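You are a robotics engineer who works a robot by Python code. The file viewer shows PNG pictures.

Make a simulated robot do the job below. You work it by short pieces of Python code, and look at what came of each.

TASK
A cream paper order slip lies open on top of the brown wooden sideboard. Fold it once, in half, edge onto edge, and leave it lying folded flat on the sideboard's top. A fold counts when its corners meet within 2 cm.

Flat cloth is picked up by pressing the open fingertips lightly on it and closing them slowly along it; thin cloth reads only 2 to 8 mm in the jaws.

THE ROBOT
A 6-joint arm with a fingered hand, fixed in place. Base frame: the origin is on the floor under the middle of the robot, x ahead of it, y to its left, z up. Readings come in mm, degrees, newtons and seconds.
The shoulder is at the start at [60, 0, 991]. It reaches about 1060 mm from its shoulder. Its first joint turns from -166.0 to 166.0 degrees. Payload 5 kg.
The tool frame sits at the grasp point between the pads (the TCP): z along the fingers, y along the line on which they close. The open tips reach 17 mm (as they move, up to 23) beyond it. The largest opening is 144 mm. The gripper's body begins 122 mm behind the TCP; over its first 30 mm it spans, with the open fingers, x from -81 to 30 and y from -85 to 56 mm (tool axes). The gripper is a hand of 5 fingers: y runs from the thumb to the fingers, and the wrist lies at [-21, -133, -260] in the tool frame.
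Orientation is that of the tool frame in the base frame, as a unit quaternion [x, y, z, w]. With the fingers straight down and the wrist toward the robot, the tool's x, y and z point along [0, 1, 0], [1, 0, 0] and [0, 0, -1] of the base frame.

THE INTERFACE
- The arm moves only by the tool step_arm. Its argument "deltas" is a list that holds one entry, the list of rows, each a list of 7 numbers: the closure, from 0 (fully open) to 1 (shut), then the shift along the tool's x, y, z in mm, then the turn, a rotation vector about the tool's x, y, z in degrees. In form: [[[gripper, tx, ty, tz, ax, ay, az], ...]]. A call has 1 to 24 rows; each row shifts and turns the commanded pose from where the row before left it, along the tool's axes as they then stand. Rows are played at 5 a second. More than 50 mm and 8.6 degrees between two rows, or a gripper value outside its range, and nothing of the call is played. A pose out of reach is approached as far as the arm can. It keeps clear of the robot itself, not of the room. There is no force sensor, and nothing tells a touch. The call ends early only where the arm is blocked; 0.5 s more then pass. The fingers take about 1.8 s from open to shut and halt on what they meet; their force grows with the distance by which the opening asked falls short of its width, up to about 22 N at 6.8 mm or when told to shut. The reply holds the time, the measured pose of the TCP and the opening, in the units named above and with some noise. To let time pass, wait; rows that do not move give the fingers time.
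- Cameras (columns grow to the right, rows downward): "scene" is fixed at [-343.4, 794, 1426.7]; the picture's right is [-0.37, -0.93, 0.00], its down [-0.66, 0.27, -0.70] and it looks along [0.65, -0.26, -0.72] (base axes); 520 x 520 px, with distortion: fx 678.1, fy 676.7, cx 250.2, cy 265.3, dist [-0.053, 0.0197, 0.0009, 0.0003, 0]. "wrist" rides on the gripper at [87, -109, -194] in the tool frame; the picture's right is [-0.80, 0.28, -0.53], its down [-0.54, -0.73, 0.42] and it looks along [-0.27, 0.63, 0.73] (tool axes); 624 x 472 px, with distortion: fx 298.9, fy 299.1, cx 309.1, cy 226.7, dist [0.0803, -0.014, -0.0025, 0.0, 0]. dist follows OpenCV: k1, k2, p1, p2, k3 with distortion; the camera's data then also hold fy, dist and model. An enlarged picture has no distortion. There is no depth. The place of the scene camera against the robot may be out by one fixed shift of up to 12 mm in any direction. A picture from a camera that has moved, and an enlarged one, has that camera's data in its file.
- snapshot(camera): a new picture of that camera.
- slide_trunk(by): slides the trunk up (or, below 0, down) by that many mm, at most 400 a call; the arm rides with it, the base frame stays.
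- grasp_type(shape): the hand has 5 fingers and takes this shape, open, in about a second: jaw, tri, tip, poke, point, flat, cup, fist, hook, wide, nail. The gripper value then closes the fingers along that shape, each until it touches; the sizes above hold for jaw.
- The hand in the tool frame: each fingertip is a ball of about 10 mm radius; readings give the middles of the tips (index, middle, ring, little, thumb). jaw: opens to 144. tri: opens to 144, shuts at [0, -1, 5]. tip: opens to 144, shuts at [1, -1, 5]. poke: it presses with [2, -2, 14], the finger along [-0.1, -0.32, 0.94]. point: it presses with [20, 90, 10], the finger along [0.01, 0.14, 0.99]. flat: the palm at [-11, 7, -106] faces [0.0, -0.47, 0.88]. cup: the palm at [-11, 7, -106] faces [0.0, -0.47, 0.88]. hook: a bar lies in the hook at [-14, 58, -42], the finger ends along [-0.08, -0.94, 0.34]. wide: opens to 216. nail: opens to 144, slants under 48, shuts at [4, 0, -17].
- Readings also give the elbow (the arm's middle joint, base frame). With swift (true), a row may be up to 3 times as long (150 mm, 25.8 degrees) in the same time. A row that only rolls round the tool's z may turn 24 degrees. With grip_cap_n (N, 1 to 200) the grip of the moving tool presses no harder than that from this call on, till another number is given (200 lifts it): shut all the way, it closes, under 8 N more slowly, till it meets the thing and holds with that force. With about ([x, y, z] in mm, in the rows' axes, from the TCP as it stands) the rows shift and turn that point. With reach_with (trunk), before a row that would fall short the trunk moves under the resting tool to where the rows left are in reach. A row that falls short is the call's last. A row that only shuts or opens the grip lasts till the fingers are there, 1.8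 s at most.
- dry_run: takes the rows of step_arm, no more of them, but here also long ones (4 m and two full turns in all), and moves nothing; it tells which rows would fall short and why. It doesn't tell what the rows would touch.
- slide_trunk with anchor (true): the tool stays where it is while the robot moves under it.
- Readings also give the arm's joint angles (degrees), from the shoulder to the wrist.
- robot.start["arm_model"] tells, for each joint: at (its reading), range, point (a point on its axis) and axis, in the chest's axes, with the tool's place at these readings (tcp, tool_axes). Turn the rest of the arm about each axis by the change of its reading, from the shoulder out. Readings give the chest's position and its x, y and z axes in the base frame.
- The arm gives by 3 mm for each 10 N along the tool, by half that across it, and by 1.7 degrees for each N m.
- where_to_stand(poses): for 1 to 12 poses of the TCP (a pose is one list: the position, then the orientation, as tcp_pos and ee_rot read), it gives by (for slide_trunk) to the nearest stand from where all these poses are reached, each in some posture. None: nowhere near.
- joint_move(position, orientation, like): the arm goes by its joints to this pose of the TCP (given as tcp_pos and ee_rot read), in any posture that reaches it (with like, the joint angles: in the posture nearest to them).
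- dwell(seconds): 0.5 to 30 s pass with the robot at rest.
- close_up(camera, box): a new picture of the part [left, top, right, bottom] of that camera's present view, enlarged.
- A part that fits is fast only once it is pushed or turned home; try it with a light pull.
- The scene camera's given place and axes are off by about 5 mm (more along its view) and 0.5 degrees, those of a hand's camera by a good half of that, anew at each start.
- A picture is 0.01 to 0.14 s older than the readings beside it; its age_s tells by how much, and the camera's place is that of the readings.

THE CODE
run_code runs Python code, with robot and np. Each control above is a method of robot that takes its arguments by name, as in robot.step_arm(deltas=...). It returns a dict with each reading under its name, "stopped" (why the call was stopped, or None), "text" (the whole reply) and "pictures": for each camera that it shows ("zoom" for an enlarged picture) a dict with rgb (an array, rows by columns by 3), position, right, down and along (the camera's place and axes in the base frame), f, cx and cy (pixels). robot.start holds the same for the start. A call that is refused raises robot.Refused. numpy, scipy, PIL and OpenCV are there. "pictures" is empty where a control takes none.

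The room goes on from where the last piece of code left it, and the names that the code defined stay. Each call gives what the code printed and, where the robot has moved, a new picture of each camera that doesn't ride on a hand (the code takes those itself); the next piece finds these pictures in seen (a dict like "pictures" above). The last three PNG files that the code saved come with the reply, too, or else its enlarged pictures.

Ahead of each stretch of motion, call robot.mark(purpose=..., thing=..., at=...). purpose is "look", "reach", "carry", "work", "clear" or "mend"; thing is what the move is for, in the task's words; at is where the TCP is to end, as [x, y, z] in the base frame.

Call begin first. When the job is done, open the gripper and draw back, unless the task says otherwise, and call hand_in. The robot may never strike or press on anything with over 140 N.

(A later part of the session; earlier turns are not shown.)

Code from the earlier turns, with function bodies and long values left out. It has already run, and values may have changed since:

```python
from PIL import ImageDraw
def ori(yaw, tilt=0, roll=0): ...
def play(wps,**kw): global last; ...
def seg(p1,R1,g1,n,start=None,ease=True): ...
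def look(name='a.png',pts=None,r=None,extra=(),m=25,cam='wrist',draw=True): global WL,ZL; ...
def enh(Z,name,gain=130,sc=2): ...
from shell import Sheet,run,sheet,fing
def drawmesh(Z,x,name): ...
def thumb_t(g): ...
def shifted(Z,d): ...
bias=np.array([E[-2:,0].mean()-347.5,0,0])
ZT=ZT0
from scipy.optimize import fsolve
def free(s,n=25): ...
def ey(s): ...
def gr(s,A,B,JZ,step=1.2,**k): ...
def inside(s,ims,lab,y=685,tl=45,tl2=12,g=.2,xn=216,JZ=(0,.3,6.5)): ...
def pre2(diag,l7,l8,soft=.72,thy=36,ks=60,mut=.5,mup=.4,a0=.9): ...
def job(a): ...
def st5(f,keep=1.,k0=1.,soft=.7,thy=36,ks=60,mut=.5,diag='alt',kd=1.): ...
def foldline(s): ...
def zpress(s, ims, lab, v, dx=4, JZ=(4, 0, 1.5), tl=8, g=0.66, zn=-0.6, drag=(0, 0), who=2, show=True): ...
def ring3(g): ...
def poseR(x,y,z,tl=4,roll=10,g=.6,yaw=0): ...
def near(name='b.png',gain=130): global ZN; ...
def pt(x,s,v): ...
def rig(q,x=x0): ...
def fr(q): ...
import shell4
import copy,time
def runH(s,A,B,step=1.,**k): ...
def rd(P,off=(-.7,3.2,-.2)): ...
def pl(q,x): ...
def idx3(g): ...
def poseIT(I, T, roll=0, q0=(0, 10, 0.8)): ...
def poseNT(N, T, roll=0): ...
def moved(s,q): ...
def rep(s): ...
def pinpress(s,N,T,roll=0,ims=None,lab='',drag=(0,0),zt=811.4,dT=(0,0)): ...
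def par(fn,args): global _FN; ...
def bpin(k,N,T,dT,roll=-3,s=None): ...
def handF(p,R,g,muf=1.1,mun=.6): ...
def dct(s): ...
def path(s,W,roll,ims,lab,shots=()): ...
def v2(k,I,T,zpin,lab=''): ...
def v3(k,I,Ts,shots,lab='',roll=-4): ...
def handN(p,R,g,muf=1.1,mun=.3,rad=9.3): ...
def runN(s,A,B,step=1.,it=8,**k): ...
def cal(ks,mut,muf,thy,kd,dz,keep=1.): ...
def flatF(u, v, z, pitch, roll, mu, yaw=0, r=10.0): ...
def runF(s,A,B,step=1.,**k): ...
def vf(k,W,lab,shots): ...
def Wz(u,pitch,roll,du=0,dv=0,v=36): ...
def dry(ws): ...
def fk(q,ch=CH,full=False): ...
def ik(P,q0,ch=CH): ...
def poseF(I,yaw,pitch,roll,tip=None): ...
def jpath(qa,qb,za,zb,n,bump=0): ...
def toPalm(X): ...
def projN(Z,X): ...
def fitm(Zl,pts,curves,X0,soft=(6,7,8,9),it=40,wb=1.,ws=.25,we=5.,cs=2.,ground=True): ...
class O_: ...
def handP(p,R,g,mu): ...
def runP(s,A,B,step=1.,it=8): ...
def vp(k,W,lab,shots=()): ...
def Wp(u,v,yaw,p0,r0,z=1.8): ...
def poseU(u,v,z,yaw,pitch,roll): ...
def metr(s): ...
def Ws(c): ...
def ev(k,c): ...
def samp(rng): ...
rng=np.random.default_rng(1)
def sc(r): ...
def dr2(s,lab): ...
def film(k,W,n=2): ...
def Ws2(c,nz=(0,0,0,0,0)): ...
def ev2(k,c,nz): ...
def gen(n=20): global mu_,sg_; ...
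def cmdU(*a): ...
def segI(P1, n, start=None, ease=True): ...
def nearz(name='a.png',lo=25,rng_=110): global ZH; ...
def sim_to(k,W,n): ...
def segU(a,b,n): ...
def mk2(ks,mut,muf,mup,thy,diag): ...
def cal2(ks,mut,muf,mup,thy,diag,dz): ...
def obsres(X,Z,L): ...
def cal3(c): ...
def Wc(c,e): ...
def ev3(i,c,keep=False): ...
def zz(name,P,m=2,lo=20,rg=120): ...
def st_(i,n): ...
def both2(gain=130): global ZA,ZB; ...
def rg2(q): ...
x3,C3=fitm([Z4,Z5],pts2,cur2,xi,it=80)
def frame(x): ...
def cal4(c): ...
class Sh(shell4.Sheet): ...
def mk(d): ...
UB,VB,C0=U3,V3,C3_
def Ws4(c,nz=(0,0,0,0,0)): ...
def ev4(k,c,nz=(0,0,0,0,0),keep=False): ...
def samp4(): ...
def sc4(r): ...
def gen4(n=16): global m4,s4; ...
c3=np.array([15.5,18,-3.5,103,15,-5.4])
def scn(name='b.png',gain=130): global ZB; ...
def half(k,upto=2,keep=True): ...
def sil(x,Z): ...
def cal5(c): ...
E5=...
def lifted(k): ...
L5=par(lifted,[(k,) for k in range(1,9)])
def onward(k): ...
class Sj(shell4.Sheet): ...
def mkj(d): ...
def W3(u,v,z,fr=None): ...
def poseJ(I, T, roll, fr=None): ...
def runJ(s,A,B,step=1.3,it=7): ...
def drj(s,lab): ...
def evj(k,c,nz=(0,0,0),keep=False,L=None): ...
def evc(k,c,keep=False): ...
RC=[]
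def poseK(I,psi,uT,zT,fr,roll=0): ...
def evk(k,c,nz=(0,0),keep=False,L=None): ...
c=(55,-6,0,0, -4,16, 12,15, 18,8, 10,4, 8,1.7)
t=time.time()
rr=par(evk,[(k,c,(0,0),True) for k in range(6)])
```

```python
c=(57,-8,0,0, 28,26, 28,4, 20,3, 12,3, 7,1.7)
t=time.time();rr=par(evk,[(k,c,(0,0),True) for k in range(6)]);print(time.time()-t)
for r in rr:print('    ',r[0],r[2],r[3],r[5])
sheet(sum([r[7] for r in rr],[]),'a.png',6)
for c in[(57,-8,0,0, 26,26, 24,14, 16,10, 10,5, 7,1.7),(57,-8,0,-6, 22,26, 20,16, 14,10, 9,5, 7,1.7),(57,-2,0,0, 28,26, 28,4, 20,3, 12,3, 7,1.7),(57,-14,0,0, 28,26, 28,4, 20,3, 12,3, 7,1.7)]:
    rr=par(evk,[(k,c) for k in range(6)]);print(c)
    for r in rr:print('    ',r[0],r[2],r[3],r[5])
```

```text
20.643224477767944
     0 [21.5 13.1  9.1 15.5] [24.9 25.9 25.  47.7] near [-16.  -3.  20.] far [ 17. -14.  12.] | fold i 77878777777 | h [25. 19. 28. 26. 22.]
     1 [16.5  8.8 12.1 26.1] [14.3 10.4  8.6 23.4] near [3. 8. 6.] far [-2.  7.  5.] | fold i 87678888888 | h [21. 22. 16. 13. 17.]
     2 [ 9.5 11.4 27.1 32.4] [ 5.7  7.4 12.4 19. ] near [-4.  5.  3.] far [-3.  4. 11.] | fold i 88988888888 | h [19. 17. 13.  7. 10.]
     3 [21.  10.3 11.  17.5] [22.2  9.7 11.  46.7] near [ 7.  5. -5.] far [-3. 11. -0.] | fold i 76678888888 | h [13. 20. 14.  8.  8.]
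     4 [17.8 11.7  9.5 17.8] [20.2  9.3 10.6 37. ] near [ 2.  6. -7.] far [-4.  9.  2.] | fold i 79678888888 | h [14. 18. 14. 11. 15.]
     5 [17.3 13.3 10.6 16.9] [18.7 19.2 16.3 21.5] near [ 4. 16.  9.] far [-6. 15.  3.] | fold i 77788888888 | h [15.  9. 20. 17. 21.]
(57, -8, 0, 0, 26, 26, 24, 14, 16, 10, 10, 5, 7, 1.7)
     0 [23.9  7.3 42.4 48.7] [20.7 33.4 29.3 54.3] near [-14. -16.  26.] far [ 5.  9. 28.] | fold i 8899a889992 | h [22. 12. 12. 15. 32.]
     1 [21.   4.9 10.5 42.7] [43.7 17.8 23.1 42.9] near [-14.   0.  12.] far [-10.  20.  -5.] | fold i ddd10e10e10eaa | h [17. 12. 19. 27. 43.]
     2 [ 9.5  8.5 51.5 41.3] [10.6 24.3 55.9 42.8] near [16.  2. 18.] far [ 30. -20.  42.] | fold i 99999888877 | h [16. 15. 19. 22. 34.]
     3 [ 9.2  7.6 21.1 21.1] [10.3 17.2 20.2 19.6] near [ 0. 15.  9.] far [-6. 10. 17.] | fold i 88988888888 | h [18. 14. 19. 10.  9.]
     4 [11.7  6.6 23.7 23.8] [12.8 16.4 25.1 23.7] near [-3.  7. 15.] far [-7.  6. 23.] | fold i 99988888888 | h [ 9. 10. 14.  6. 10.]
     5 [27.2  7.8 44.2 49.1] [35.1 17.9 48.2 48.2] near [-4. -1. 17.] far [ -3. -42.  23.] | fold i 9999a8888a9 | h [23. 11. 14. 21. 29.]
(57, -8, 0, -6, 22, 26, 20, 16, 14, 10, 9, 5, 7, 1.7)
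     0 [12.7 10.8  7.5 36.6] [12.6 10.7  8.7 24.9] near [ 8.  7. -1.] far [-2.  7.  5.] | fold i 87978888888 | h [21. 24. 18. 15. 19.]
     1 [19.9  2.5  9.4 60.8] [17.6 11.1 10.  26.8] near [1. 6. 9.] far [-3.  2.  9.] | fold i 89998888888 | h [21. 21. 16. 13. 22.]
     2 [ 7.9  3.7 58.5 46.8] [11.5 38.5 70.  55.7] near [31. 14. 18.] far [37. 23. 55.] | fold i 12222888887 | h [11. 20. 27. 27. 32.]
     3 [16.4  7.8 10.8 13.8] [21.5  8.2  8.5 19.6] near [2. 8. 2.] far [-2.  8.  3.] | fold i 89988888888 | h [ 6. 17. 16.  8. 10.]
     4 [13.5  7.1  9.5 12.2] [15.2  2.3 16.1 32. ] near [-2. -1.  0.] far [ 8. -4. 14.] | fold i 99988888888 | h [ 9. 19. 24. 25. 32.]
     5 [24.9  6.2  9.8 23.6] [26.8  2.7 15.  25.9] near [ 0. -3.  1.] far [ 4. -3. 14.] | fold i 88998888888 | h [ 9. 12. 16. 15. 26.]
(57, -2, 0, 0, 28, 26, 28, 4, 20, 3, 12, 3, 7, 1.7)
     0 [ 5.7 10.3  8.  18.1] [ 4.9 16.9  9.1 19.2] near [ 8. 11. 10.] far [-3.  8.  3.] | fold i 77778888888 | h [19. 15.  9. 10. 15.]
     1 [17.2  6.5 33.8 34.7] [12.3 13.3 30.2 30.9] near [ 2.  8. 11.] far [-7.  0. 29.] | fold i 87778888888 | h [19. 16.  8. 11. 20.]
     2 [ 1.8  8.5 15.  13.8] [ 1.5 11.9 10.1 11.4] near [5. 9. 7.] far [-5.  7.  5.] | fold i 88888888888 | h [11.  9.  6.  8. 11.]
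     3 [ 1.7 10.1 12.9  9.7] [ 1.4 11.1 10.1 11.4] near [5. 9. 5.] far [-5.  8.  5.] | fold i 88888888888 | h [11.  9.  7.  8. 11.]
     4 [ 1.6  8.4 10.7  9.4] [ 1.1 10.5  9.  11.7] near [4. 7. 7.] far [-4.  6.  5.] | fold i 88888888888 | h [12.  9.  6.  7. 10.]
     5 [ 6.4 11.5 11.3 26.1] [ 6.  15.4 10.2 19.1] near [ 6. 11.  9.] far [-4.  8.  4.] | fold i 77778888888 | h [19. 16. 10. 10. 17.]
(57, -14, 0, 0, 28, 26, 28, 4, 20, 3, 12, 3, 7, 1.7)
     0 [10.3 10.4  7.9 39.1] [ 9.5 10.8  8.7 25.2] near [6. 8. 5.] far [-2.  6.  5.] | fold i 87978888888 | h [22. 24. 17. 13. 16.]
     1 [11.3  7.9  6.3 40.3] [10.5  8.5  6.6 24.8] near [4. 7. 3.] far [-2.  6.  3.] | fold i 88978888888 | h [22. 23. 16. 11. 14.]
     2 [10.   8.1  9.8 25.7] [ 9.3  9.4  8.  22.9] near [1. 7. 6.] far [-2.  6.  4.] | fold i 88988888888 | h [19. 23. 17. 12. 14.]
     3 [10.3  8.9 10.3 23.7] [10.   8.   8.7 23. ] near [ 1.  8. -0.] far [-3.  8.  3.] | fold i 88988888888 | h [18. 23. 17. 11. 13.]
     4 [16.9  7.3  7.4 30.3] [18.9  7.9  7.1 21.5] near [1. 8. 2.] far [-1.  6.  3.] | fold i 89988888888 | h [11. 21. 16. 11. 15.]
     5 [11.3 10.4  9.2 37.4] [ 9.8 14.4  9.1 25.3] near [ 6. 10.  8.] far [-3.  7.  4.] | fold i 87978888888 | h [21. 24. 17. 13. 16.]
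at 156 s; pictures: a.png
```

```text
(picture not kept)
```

```python
class Sj(shell4.Sheet):
    def contacts(s,x,F,F0):
        I,w,nn,gap,mu,vb=shell4.Sheet.contacts(s,x,F,F0)
        if getattr(s,'firm',0) and F:
            P=np.where((w.sum(1)>.5)[:,None],(x[I]*w[:,:,None]).sum(1),x[I[:,0]])
            for c,ax,r,*_ in F[:3]:
                if c[2]<r+2.6:mu=np.where(np.linalg.norm(P[:,:2]-c[:2],axis=1)<8,mu*s.firm,mu)
        return I,w,nn,gap,mu,vb
def poseL(I,psi,vT,zT,fr,roll=0):
    U,V,C=fr;yaw=np.degrees(np.arctan2(V[1],V[0]))+psi;Iw=W3(I[0],I[1],I[2]+9.6,fr)
    def mkp(q):
        R=ori(yaw,q[0],roll);return Iw-R.apply(idx3(q[1])),R,float(q[1])
    def f(q):
        p,R,g=mkp(q);T=p+R.apply(thumb_t(g));return [(T-C)@V-vT,T[2]-ZT-11-zT]
    return mkp(fsolve(f,[0,.8]))
def evl(k,c,nz=(0,0,0),keep=False,L=None):
    s=mkj((L or L5)[k]);s.F=None;s.v=0*s.x;s.firm=0;ims=[];fr=frame(s.x+[0,0,ZT])
    ui,vi,psi,v0,z0,v1,z1,v2,z2=c;I=np.array([ui+nz[0],vi+nz[1],1.3])
    T=[(v0,z0+6),(v0,z0),((v0+v1)/2,(z0+z1)/2),(v1,z1),(v2,z2)]
    P=[poseL(I+[0,0,20],psi,v0,z0+26,fr)]+[poseL(I,psi,a+nz[1],max(b+nz[2],1.9),fr) for a,b in T]
    for i in range(1,len(P)):
        runJ(s,P[i-1],P[i],2. if i==1 else 1.2);s.firm=12
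        if keep:ims.append(drj(s,'%d %d %s'%(k,i,metr(s))))
    m1=metr(s);r1=rep(s);s.firm=0;B=P[-1]
    runJ(s,B,(B[0]+[0,0,8],B[1],B[2]),1.8);runJ(s,(B[0]+[0,0,8],B[1],B[2]),(B[0]+[0,0,32],B[1],B[2]),5);free(s,8)
    if keep:s.F=None;ims.append(drj(s,'free %s'%metr(s)))
    return k,c,m1,metr(s),r1,rep(s),(dct(s) if keep else None),ims
c=(7,26,-8,2,3,-20,3,-36,3)
t=time.time();rr=par(evl,[(k,c,(0,0,0),True) for k in range(6)]);print(time.time()-t)
for r in rr:print('    ',r[0],r[2],r[3],r[5])
sheet(sum([r[7] for r in rr],[]),'a.png',6)
for c in[(7,26,0,2,3,-20,3,-36,3),(7,26,-8,2,5,-20,7,-36,7),(12,26,0,2,3,-20,3,-36,3),(4,26,0,2,3,-20,5,-36,5)]:
    rr=par(evl,[(k,c) for k in range(6)]);print(c)
    for r in rr:print('    ',r[0],r[2],r[3],r[5])
```

```text
18.711138248443604
     0 [ 2.8  8.1  6.3 19.3] [ 3.4  7.   6.3 18.5] near [-3.  0.  6.] far [-0. -0.  6.] | fold i 88888888888 | h [18. 14.  5.  5.  7.]
     1 [ 4.6 12.8  4.6 25.1] [ 4.6 17.4  3.2 22.8] near [-0.  4. 17.] far [0. 1. 3.] | fold i 88788888888 | h [23. 20. 10.  9. 10.]
     2 [12.3  7.7  5.2 14.7] [12.1  5.9  9.  15.8] near [-3.  1.  5.] far [-0.  1.  9.] | fold i 99888888888 | h [11. 16.  8.  5.  6.]
     3 [ 8.6  8.   5.4 12.1] [ 9.5  7.4  6.9 13.3] near [-7.  2. -0.] far [-1.  2.  7.] | fold i 99888888888 | h [5. 9. 8. 5. 5.]
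     4 [ 0.3 28.7  4.5 31.9] [ 0.5 26.5  5.6 26.6] near [-7.  6. 25.] far [-1.  1.  5.] | fold i 88888888888 | h [6. 7. 6. 6. 7.]
     5 [ 6.7 12.   6.6 24.2] [ 6.9 14.1  5.6 24.9] near [-4.  3. 13.] far [-0.  1.  5.] | fold i 89988888888 | h [25. 21.  9.  7.  9.]
(7, 26, 0, 2, 3, -20, 3, -36, 3)
     0 [ 6.2  6.7  3.6 19.5] [ 7.2 22.3  6.8 27. ] near [-0.  6. 21.] far [-1.  2.  6.] | fold i 87788888888 | h [23. 17.  9. 10. 10.]
     1 [13.7 31.1  2.8 42.5] [12.1 33.2  3.9 40.6] near [-4. 15. 29.] far [-0.  2.  3.] | fold i 89988888888 | h [30. 19. 10.  9.  9.]
     2 [0.8 4.  6.5 7.6] [1.9 4.4 6.6 9.7] near [0. 1. 4.] far [-0.  1.  7.] | fold i 88888888888 | h [10.  9.  7.  7.  9.]
     3 [ 7.9  8.   6.1 11.7] [10.6 13.1  4.7 17.2] near [-2.  5. 12.] far [-0.  2.  4.] | fold i 88788888888 | h [17. 12. 14.  9.  9.]
     4 [ 6.8 18.   6.7 19.8] [11.7 30.3  7.6 31.8] near [-6.  9. 28.] far [0. 1. 7.] | fold i 88788888888 | h [17. 11. 11. 11. 10.]
     5 [ 0.4 10.2  5.5 10.7] [ 0.9  8.2  5.5 14.3] near [2. 4. 7.] far [-1.  3.  5.] | fold i 88888888888 | h [14. 11.  8.  6.  6.]
(7, 26, -8, 2, 5, -20, 7, -36, 7)
     0 [ 0.8  5.3  5.5 11.4] [ 2.1  8.   4.8 17. ] near [-1.  1.  8.] far [-0.  1.  5.] | fold i 88888888888 | h [17. 13.  6.  5.  6.]
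     1 [0.4 6.5 2.8 8.7] [ 1.7 15.2  3.5 16.3] near [-0.  3. 15.] far [-0.  0.  3.] | fold i 88888888888 | h [15.  9.  3.  4.  5.]
     2 [ 8.7  8.4  8.  23.2] [ 5.7 24.3 28.4 35.6] near [-15.  -2.  19.] far [-6. -1. 28.] | fold i 99998888888 | h [14. 15. 12.  7.  8.]
     3 [0.6 5.2 6.2 8.3] [ 1.2  7.1  4.7 15.9] near [0. 2. 7.] far [-0.  1.  5.] | fold i 88888888888 | h [16. 12.  8.  5.  6.]
     4 [ 6.7 10.4  8.8 19.6] [ 7.3 18.4 20.2 25.6] near [-13.  -2.  12.] far [-3. -3. 20.] | fold i 99998888888 | h [11. 10. 13.  6.  7.]
     5 [ 6.3 15.2  5.2 23.3] [ 6.2 20.9  5.4 26.6] near [-3.  5. 20.] far [-1.  2.  5.] | fold i 89988888888 | h [27. 22. 10.  7.  7.]
(12, 26, 0, 2, 3, -20, 3, -36, 3)
     0 [ 3.2  5.6  5.6 18.5] [ 4.4 13.   4.6 21.4] near [ 4.  5. 11.] far [0. 4. 3.] | fold i 87778888888 | h [21. 16.  9.  9.  8.]
     1 [ 3.8  5.4  4.3 19.3] [ 5.6 12.2  4.5 22.2] near [ 3.  4. 11.] far [0. 2. 4.] | fold i 87778888888 | h [22. 16.  9.  8.  9.]
     2 [ 9.8  4.9  7.1 13.7] [11.7  3.5  3.3 17.2] near [-3.  0.  1.] far [0. 0. 3.] | fold i 88788888888 | h [17. 11. 11.  9. 10.]
     3 [ 9.1  6.8  7.6 14.5] [12.  22.9 10.2 24.3] near [-1.  9. 21.] far [-0.  4.  9.] | fold i 88788888888 | h [19. 12. 12. 10. 10.]
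     4 [ 8.1  7.4  8.2 14.1] [11.7 17.6 12.9 20.1] near [-4.  2. 17.] far [-0.  1. 13.] | fold i 88788888888 | h [17. 11. 10.  9. 11.]
     5 [ 3.1  5.1  5.2 18.7] [ 5.  17.1  3.9 22.6] near [ 3.  6. 16.] far [-0.  3.  2.] | fold i 87778888888 | h [23. 17.  9.  8.  9.]
(4, 26, 0, 2, 3, -20, 5, -36, 5)
     0 [ 5.2 19.1  5.6 23.6] [ 4.6 31.5 27.5 30.2] near [-11.   0.  30.] far [-6. -0. 27.] | fold i 99998888888 | h [18. 20. 12.  7.  9.]
     1 [ 5.5 20.8  5.9 27.1] [ 5.3 25.2 13.7 29.7] near [-8.  3. 24.] far [-2.  0. 14.] | fold i 99988888888 | h [21. 20. 10.  5.  5.]
     2 [ 7.3  9.5  7.3 25.5] [ 5.6 20.2 23.1 32.6] near [-13.  -2.  15.] far [-4. -1. 23.] | fold i 99998888888 | h [14. 15. 10.  7.  7.]
     3 [ 9.1 23.5  9.6 26.8] [ 8.7 10.2  5.6 15.7] near [-8. -5.  4.] far [-0. -5.  2.] | fold i 99888888888 | h [11. 16. 12.  9.  5.]
     4 [ 7.3 17.9  8.7 24.6] [ 8.9 10.   5.8 14.1] near [-9. -5.  0.] far [-0. -5.  2.] | fold i 99888888888 | h [ 8. 14. 11.  9.  5.]
     5 [ 5.4 18.3  4.7 25.5] [ 4.1 32.9 40.4 38.7] near [-13.   1.  30.] far [-13.   1.  38.] | fold i 99998888888 | h [16. 19. 13. 10. 11.]
at 156 s; pictures: a.png
```

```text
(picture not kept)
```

```python
import inspect, time
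both2()
```

```text
at 156 s; pictures: a.png, b.png
```

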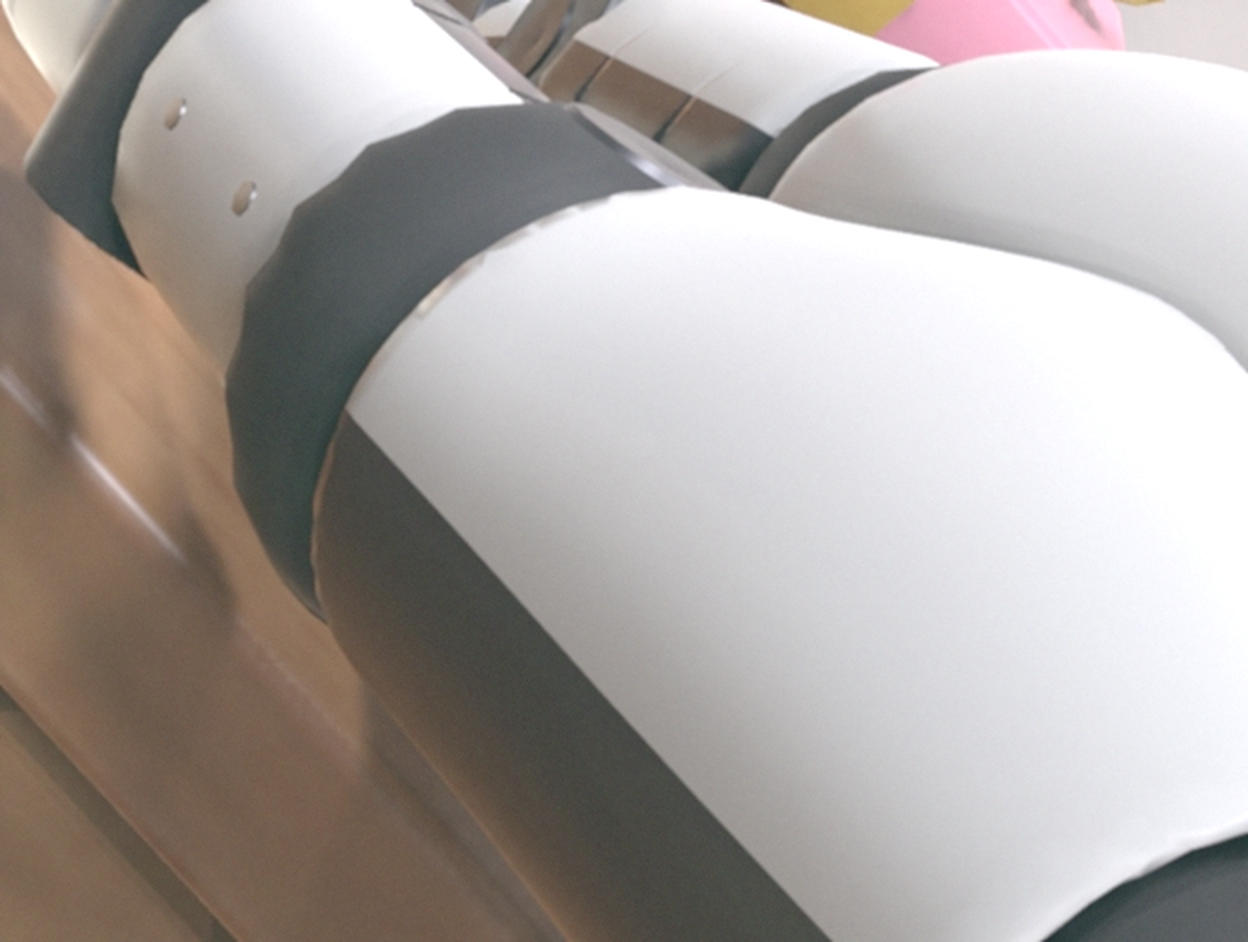

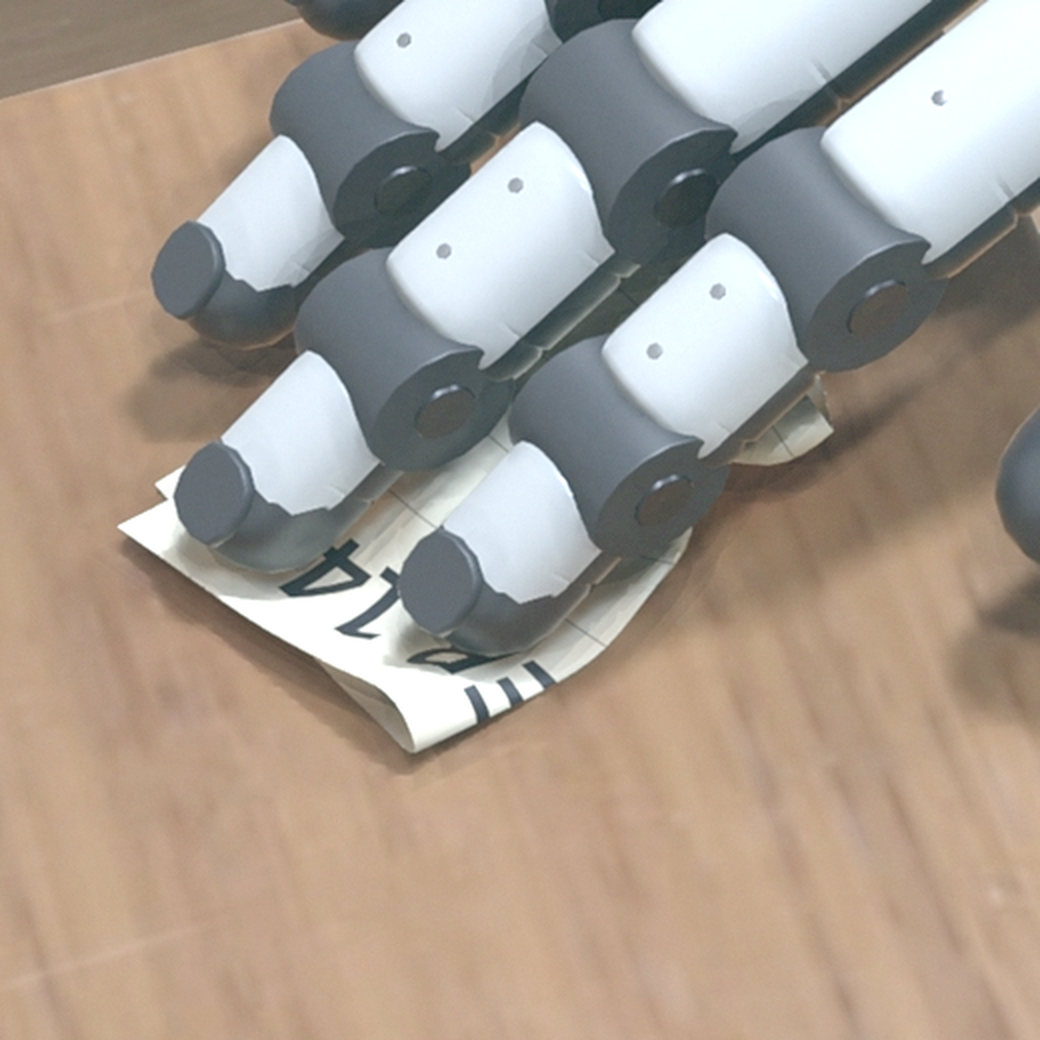

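```python
c4=(15.5,18,10,103,15,-5.4);c5=(13,22,50,106,6,-4)
ws=segU(c3,c4,4)+segU(c4,c5,6)
robot.mark(purpose='clear',thing='cream paper order slip',at=[float(a) for a in ws[-1][0]])
play(ws);both2()
```

```text
t 158.4 tcp [270.1, 635.8, 777.0] err [-2.7  3.1  1.3] [-0.5  0.1 -0.1] gap 0.0 g 0.0 stopped None
   index [17.5, 136.6, -33.7] thumb [57.8, 79.8, -66.8] | world [215.6 737.7 859.1] [195.1 663.7 865.1]
at 158 s; pictures: scene, a.png, b.png
```

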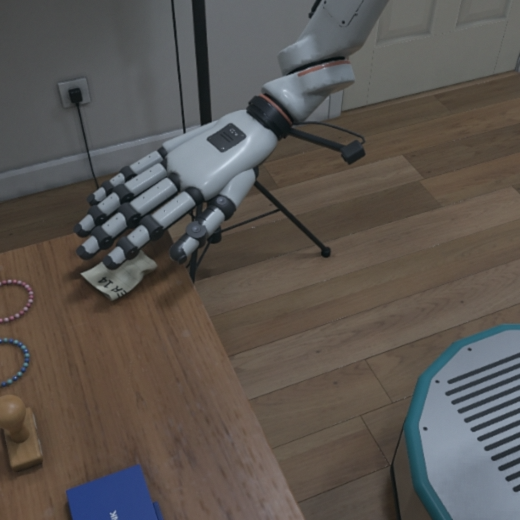

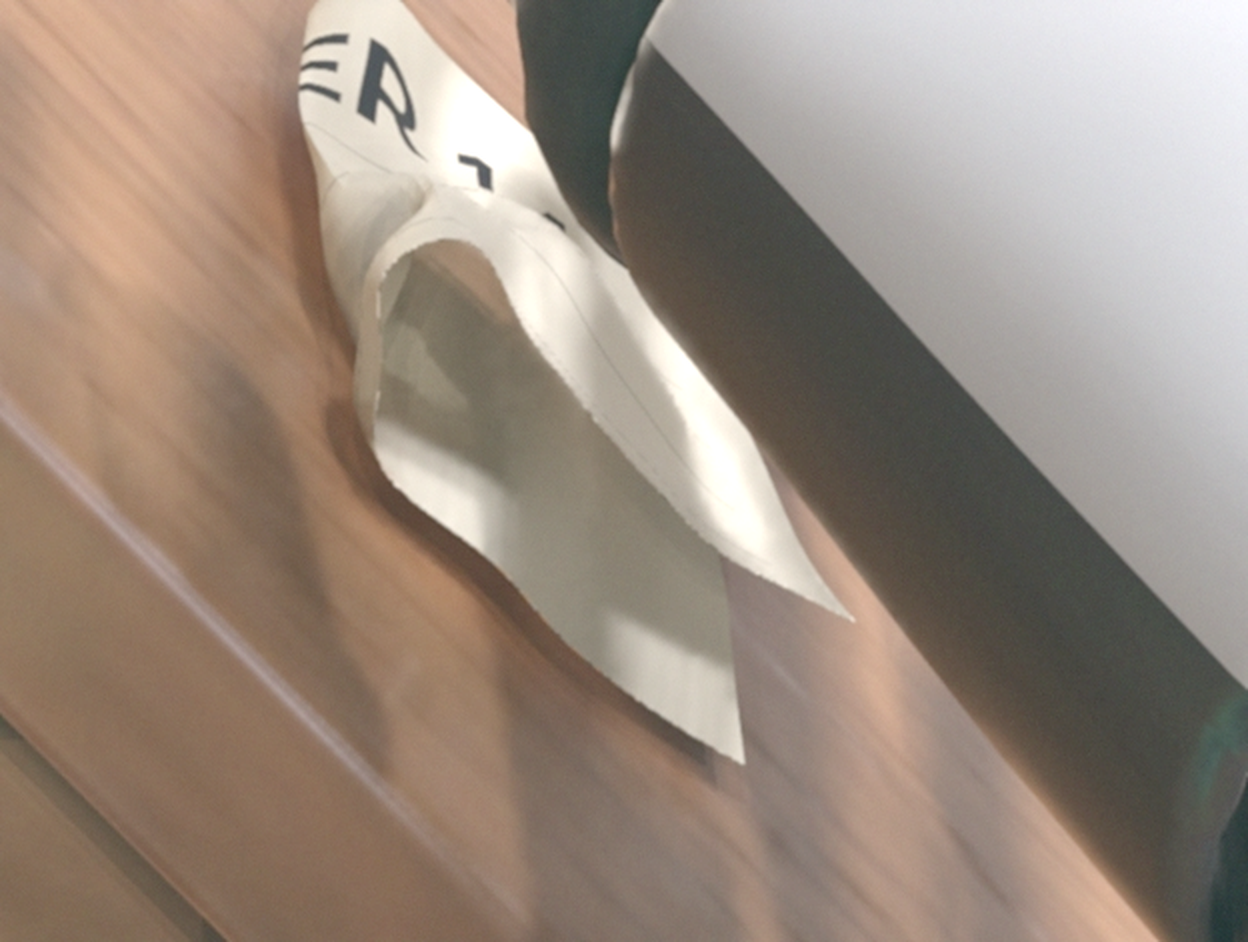

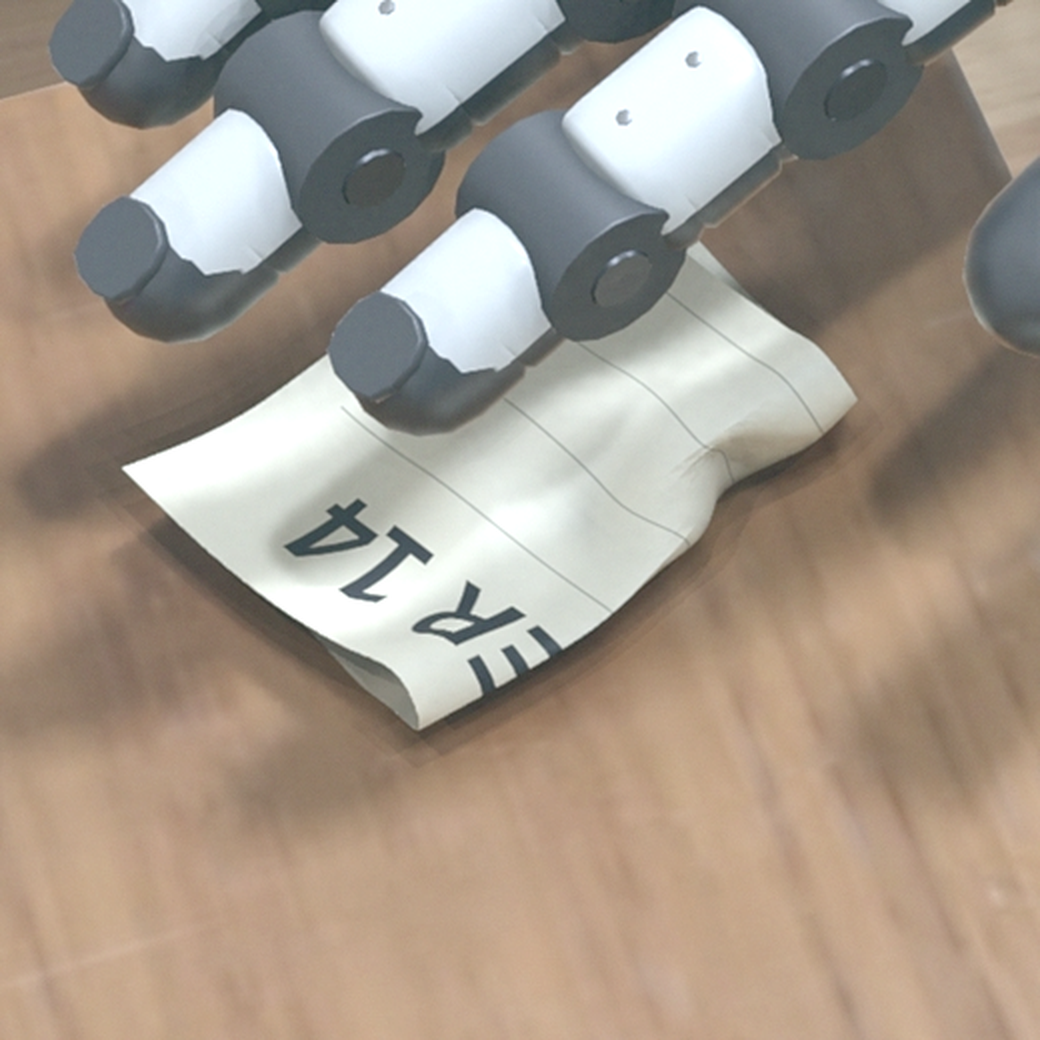

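```python
Xo=x3.reshape(17,11,3)
pb=np.array([Xo[0,0],Xo[0,-1],Xo[-1,0],Xo[-1,-1],Xo[8,0],Xo[8,-1],Xo[6,0]])
ZA=look('a.png',cam='wrist',pts=pb,m=7,draw=False);enh(ZA,'a.png',gain=170)
ZB=shifted(look('b.png',cam='scene',pts=pb,m=5,draw=False),bias);enh(ZB,'b.png',gain=150)
drawmesh(ZB,x3,'c.png')
```

```text
at 158 s; pictures: a.png, b.png, c.png
```

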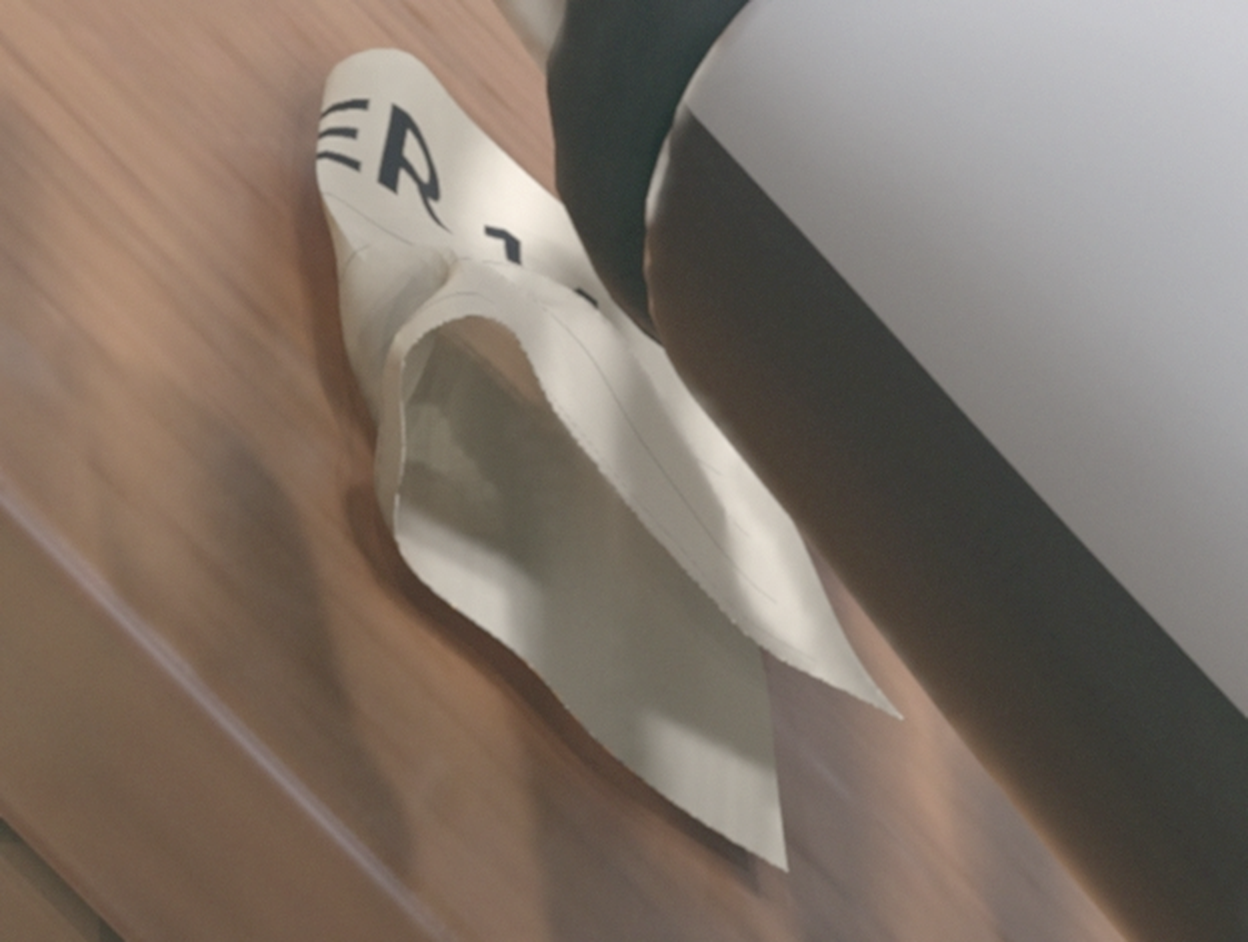

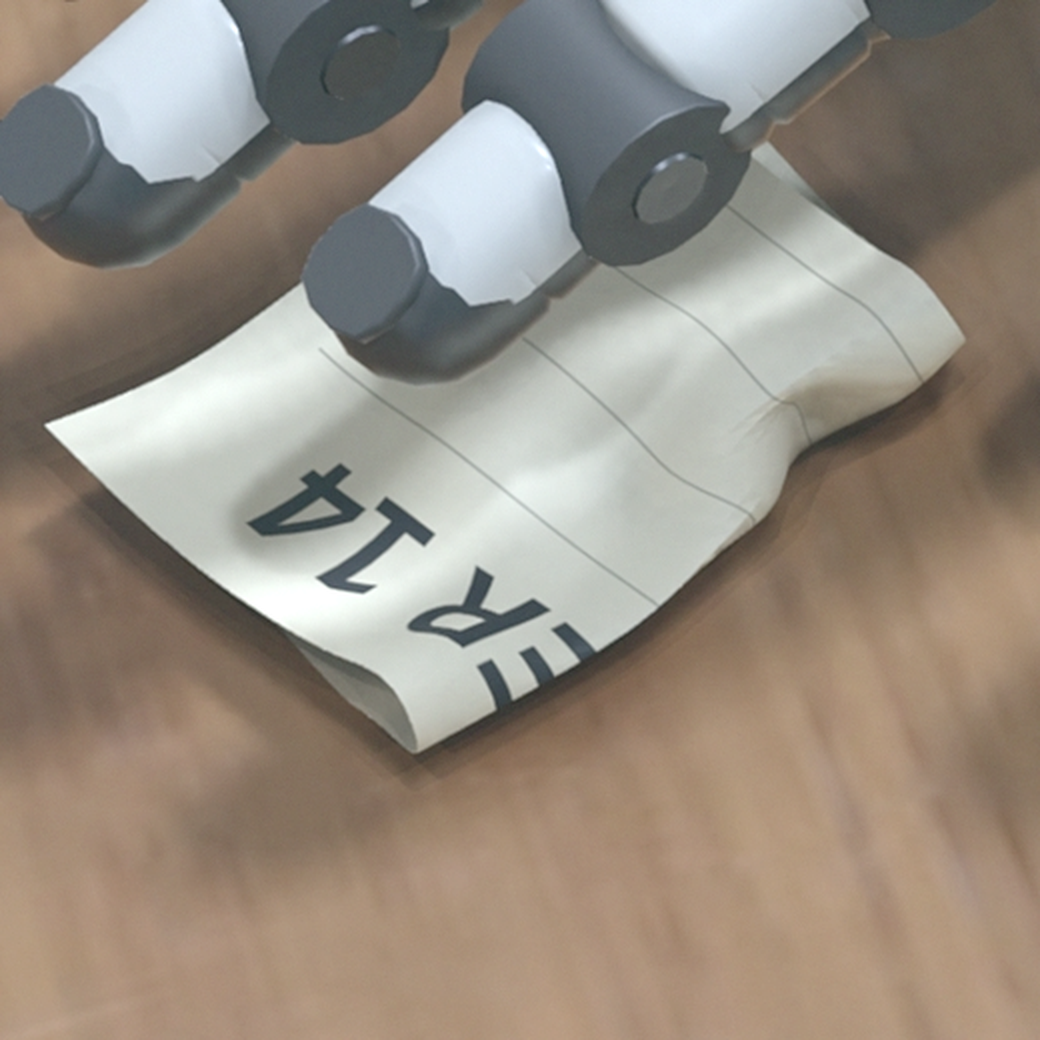

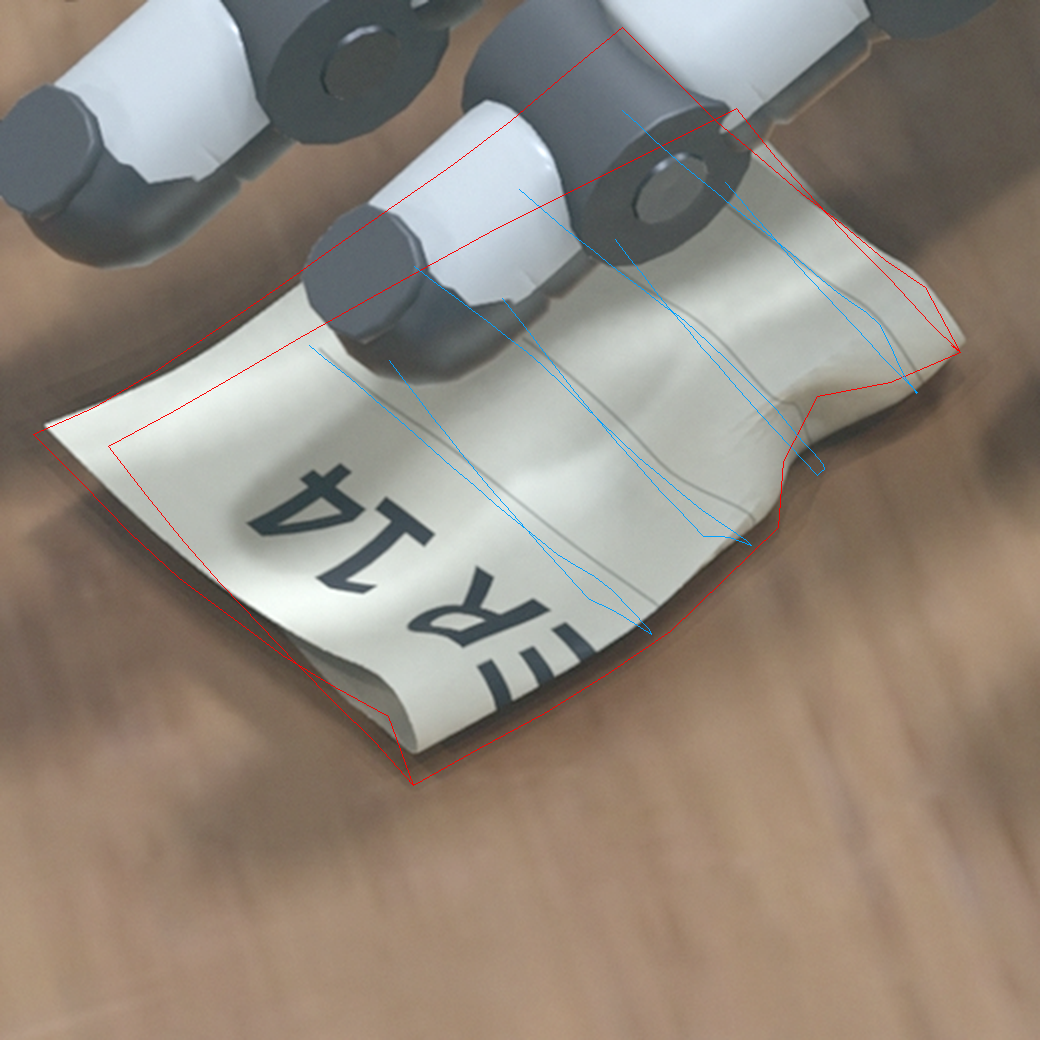

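```python
pts=[(0,(788,871),(-63.5,-38.1)),(0,(903,718),(63.5,-38.1)),(1,(45,426),(63.5,38.1)),(1,(320,348),(56,9.1)),(1,(415,750),(0,38.1)),(1,(965,340),(0,-38.1)),(0,(815,668),(56,-32)),(0,(775,602),(56,-18.3))]
cv=[(0,('v',-38.1,-63.5,-8),[(700,820),(620,760),(570,708),(520,655),(470,620),(425,585),(400,550),(397,510)]),
(0,('v',-38.1,-16,63.5),[(403,450),(401,380),(410,345),(440,325),(475,315),(505,325),(528,352),(545,395),(590,455),(660,535),(745,632),(800,667),(850,690)]),
(0,('s',-63.5,-38.1,38.1),[(778,770),(765,665)]),(0,('s',63.5,-38.1,38.1),[(860,662),(825,590)]),
(0,('v',38.1,0,63.5),[(335,68),(360,52),(390,48),(415,58),(450,105),(500,152),(550,195)]),
(0,('v',-32,0,56),[(440,298),(480,293),(540,305),(590,355),(650,445),(700,512)]),
(0,('v',9.1,0,30),[(328,195),(370,222),(410,243)]),
(1,('v',38.1,0,63.5),[(100,478),(170,540),(240,597),(300,637),(360,665),(395,690),(410,720)]),(1,('v',38.1,-40,0),[(380,725),(330,678),(290,637)]),
(1,('s',63.5,-38.1,38.1),[(120,397),(200,353),(290,292)]),(1,('v',-38.1,0,63.5),[(800,190),(850,232),(900,262),(935,298)]),(1,('v',-38.1,-63.5,-16),[(770,148),(810,190)]),
(1,('v',9.1,0,56),[(400,408),(480,468),(560,532),(655,603)]),(1,('v',-4.6,-2,56),[(525,340),(590,395),(665,470),(720,497),(752,520)]),
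(1,('v',-18.3,-10,56),[(622,268),(690,312),(735,360),(775,398),(798,408),(808,440)]),(1,('v',-32,-2,56),[(730,207),(800,262),(865,305),(895,340),(922,380)])]
x4,Cc=fitm([ZA,ZB],pts,cv,x3.copy(),it=50)
drawmesh(shifted(ZA,Cc[0]),x4,'a.png');drawmesh(shifted(ZB,Cc[1]),x4,'b.png')
X=x4.reshape(17,11,3);fr4=frame(x4);print(fr4,np.degrees(np.arctan2(fr4[1][1],fr4[1][0])))
print(X[0,0],X[-1,0],np.linalg.norm(X[0,0]-X[-1,0]),X[0,-1],X[-1,-1],np.linalg.norm(X[0,-1]-X[-1,-1]))
np.set_printoptions(linewidth=160,suppress=True)
print('u');print(((X-fr4[2])@fr4[0]).round(0)[4:14]);print('v');print(((X-fr4[2])@fr4[1]).round(0)[[0,6,7,8,9,10,16]]);print('z');print((X[:,:,2]-ZT).round(0))
```

```text
rms obs 0.49 edge 0.08 cam [[0.6, -0.2, -0.1], [-0.6, 0.2, -0.4]]
(array([1. , 0.3, 0. ]), array([-0.3,  1. ,  0. ]), array([213.3, 711.4,   0. ])) 106.71923830525688
[284.6 693.4 806.6] [282.8 702.4 820.9] 16.9193511745896 [263.6 766.1 801. ] [256.6 772.5 816. ] 17.79085352276827
u
[[32. 32. 32. 32. 32. 32. 32. 32. 32. 32. 32.]
 [24. 24. 24. 24. 24. 24. 24. 24. 24. 24. 25.]
 [16. 16. 16. 16. 16. 16. 16. 16. 16. 17. 17.]
 [11. 11. 15. 10. 10. 10.  9.  9.  9.  9.  9.]
 [ 7.  9. 13. 10.  4.  3.  2.  2.  2.  2.  2.]
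 [11. 10. 10. 10. 11. 11. 10.  9.  8.  6.  5.]
 [18. 18. 18. 17. 18. 18. 17. 16. 15. 14. 12.]
 [26. 26. 25. 25. 25. 26. 25. 24. 22. 21. 20.]
 [34. 34. 33. 33. 33. 33. 32. 31. 30. 29. 28.]
 [41. 41. 40. 40. 40. 40. 40. 39. 38. 37. 36.]]
v
[[-38. -30. -23. -15.  -7.   0.   8.  15.  23.  30.  38.]
 [-37. -30. -23. -15.  -7.   0.   8.  15.  23.  30.  38.]
 [-34. -27. -20. -15.  -7.   0.   8.  15.  23.  30.  38.]
 [-31. -24. -18. -12.  -7.  -0.   7.  15.  22.  30.  38.]
 [-31. -23. -16.  -9.  -5.   1.   8.  15.  22.  30.  37.]
 [-30. -23. -15.  -8.  -2.   2.   9.  17.  24.  31.  39.]
 [-29. -21. -14.  -6.   1.   9.  16.  24.  31.  39.  46.]]
z
[[ 7.  7.  7.  7.  8.  6.  5.  3.  2.  1.  1.]
 [ 5.  5.  5.  6.  5.  4.  3.  2.  1.  1.  1.]
 [ 5.  4.  3.  4.  3.  2.  1.  1.  1.  1.  1.]
 [ 5.  3.  2.  2.  1.  1.  1.  1.  1.  1.  2.]
 [ 6.  4.  2.  1.  1.  1.  1.  1.  1.  2.  4.]
 [ 6.  3.  2.  1.  1.  1.  1.  1.  2.  3.  6.]
 [ 8.  5.  2.  2.  2.  2.  2.  3.  4.  5.  6.]
 [14. 11.  9.  7.  7.  7.  6.  5.  6.  7.  8.]
 [20. 18. 17. 14. 12. 11.  9. 10. 10. 10. 11.]
 [26. 26. 24. 21. 15.  9. 11. 14. 15. 17. 18.]
 [24. 26. 25. 22. 18. 11.  9. 12. 13. 14. 16.]
 [22. 24. 23. 23. 19. 13. 12.  9. 11. 12. 15.]
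 [21. 23. 20. 21. 21. 16. 14. 12.  9. 11. 14.]
 [17. 21. 18. 18. 18. 18. 15. 13.  9. 11. 14.]
 [18. 19. 16. 16. 15. 15. 15. 12. 10. 12. 14.]
 [19. 16. 15. 14. 13. 12. 12. 10. 11. 12. 15.]
 [21. 19. 17. 16. 15. 14. 13. 12. 12. 14. 16.]]
at 158 s; pictures: a.png, b.png
```

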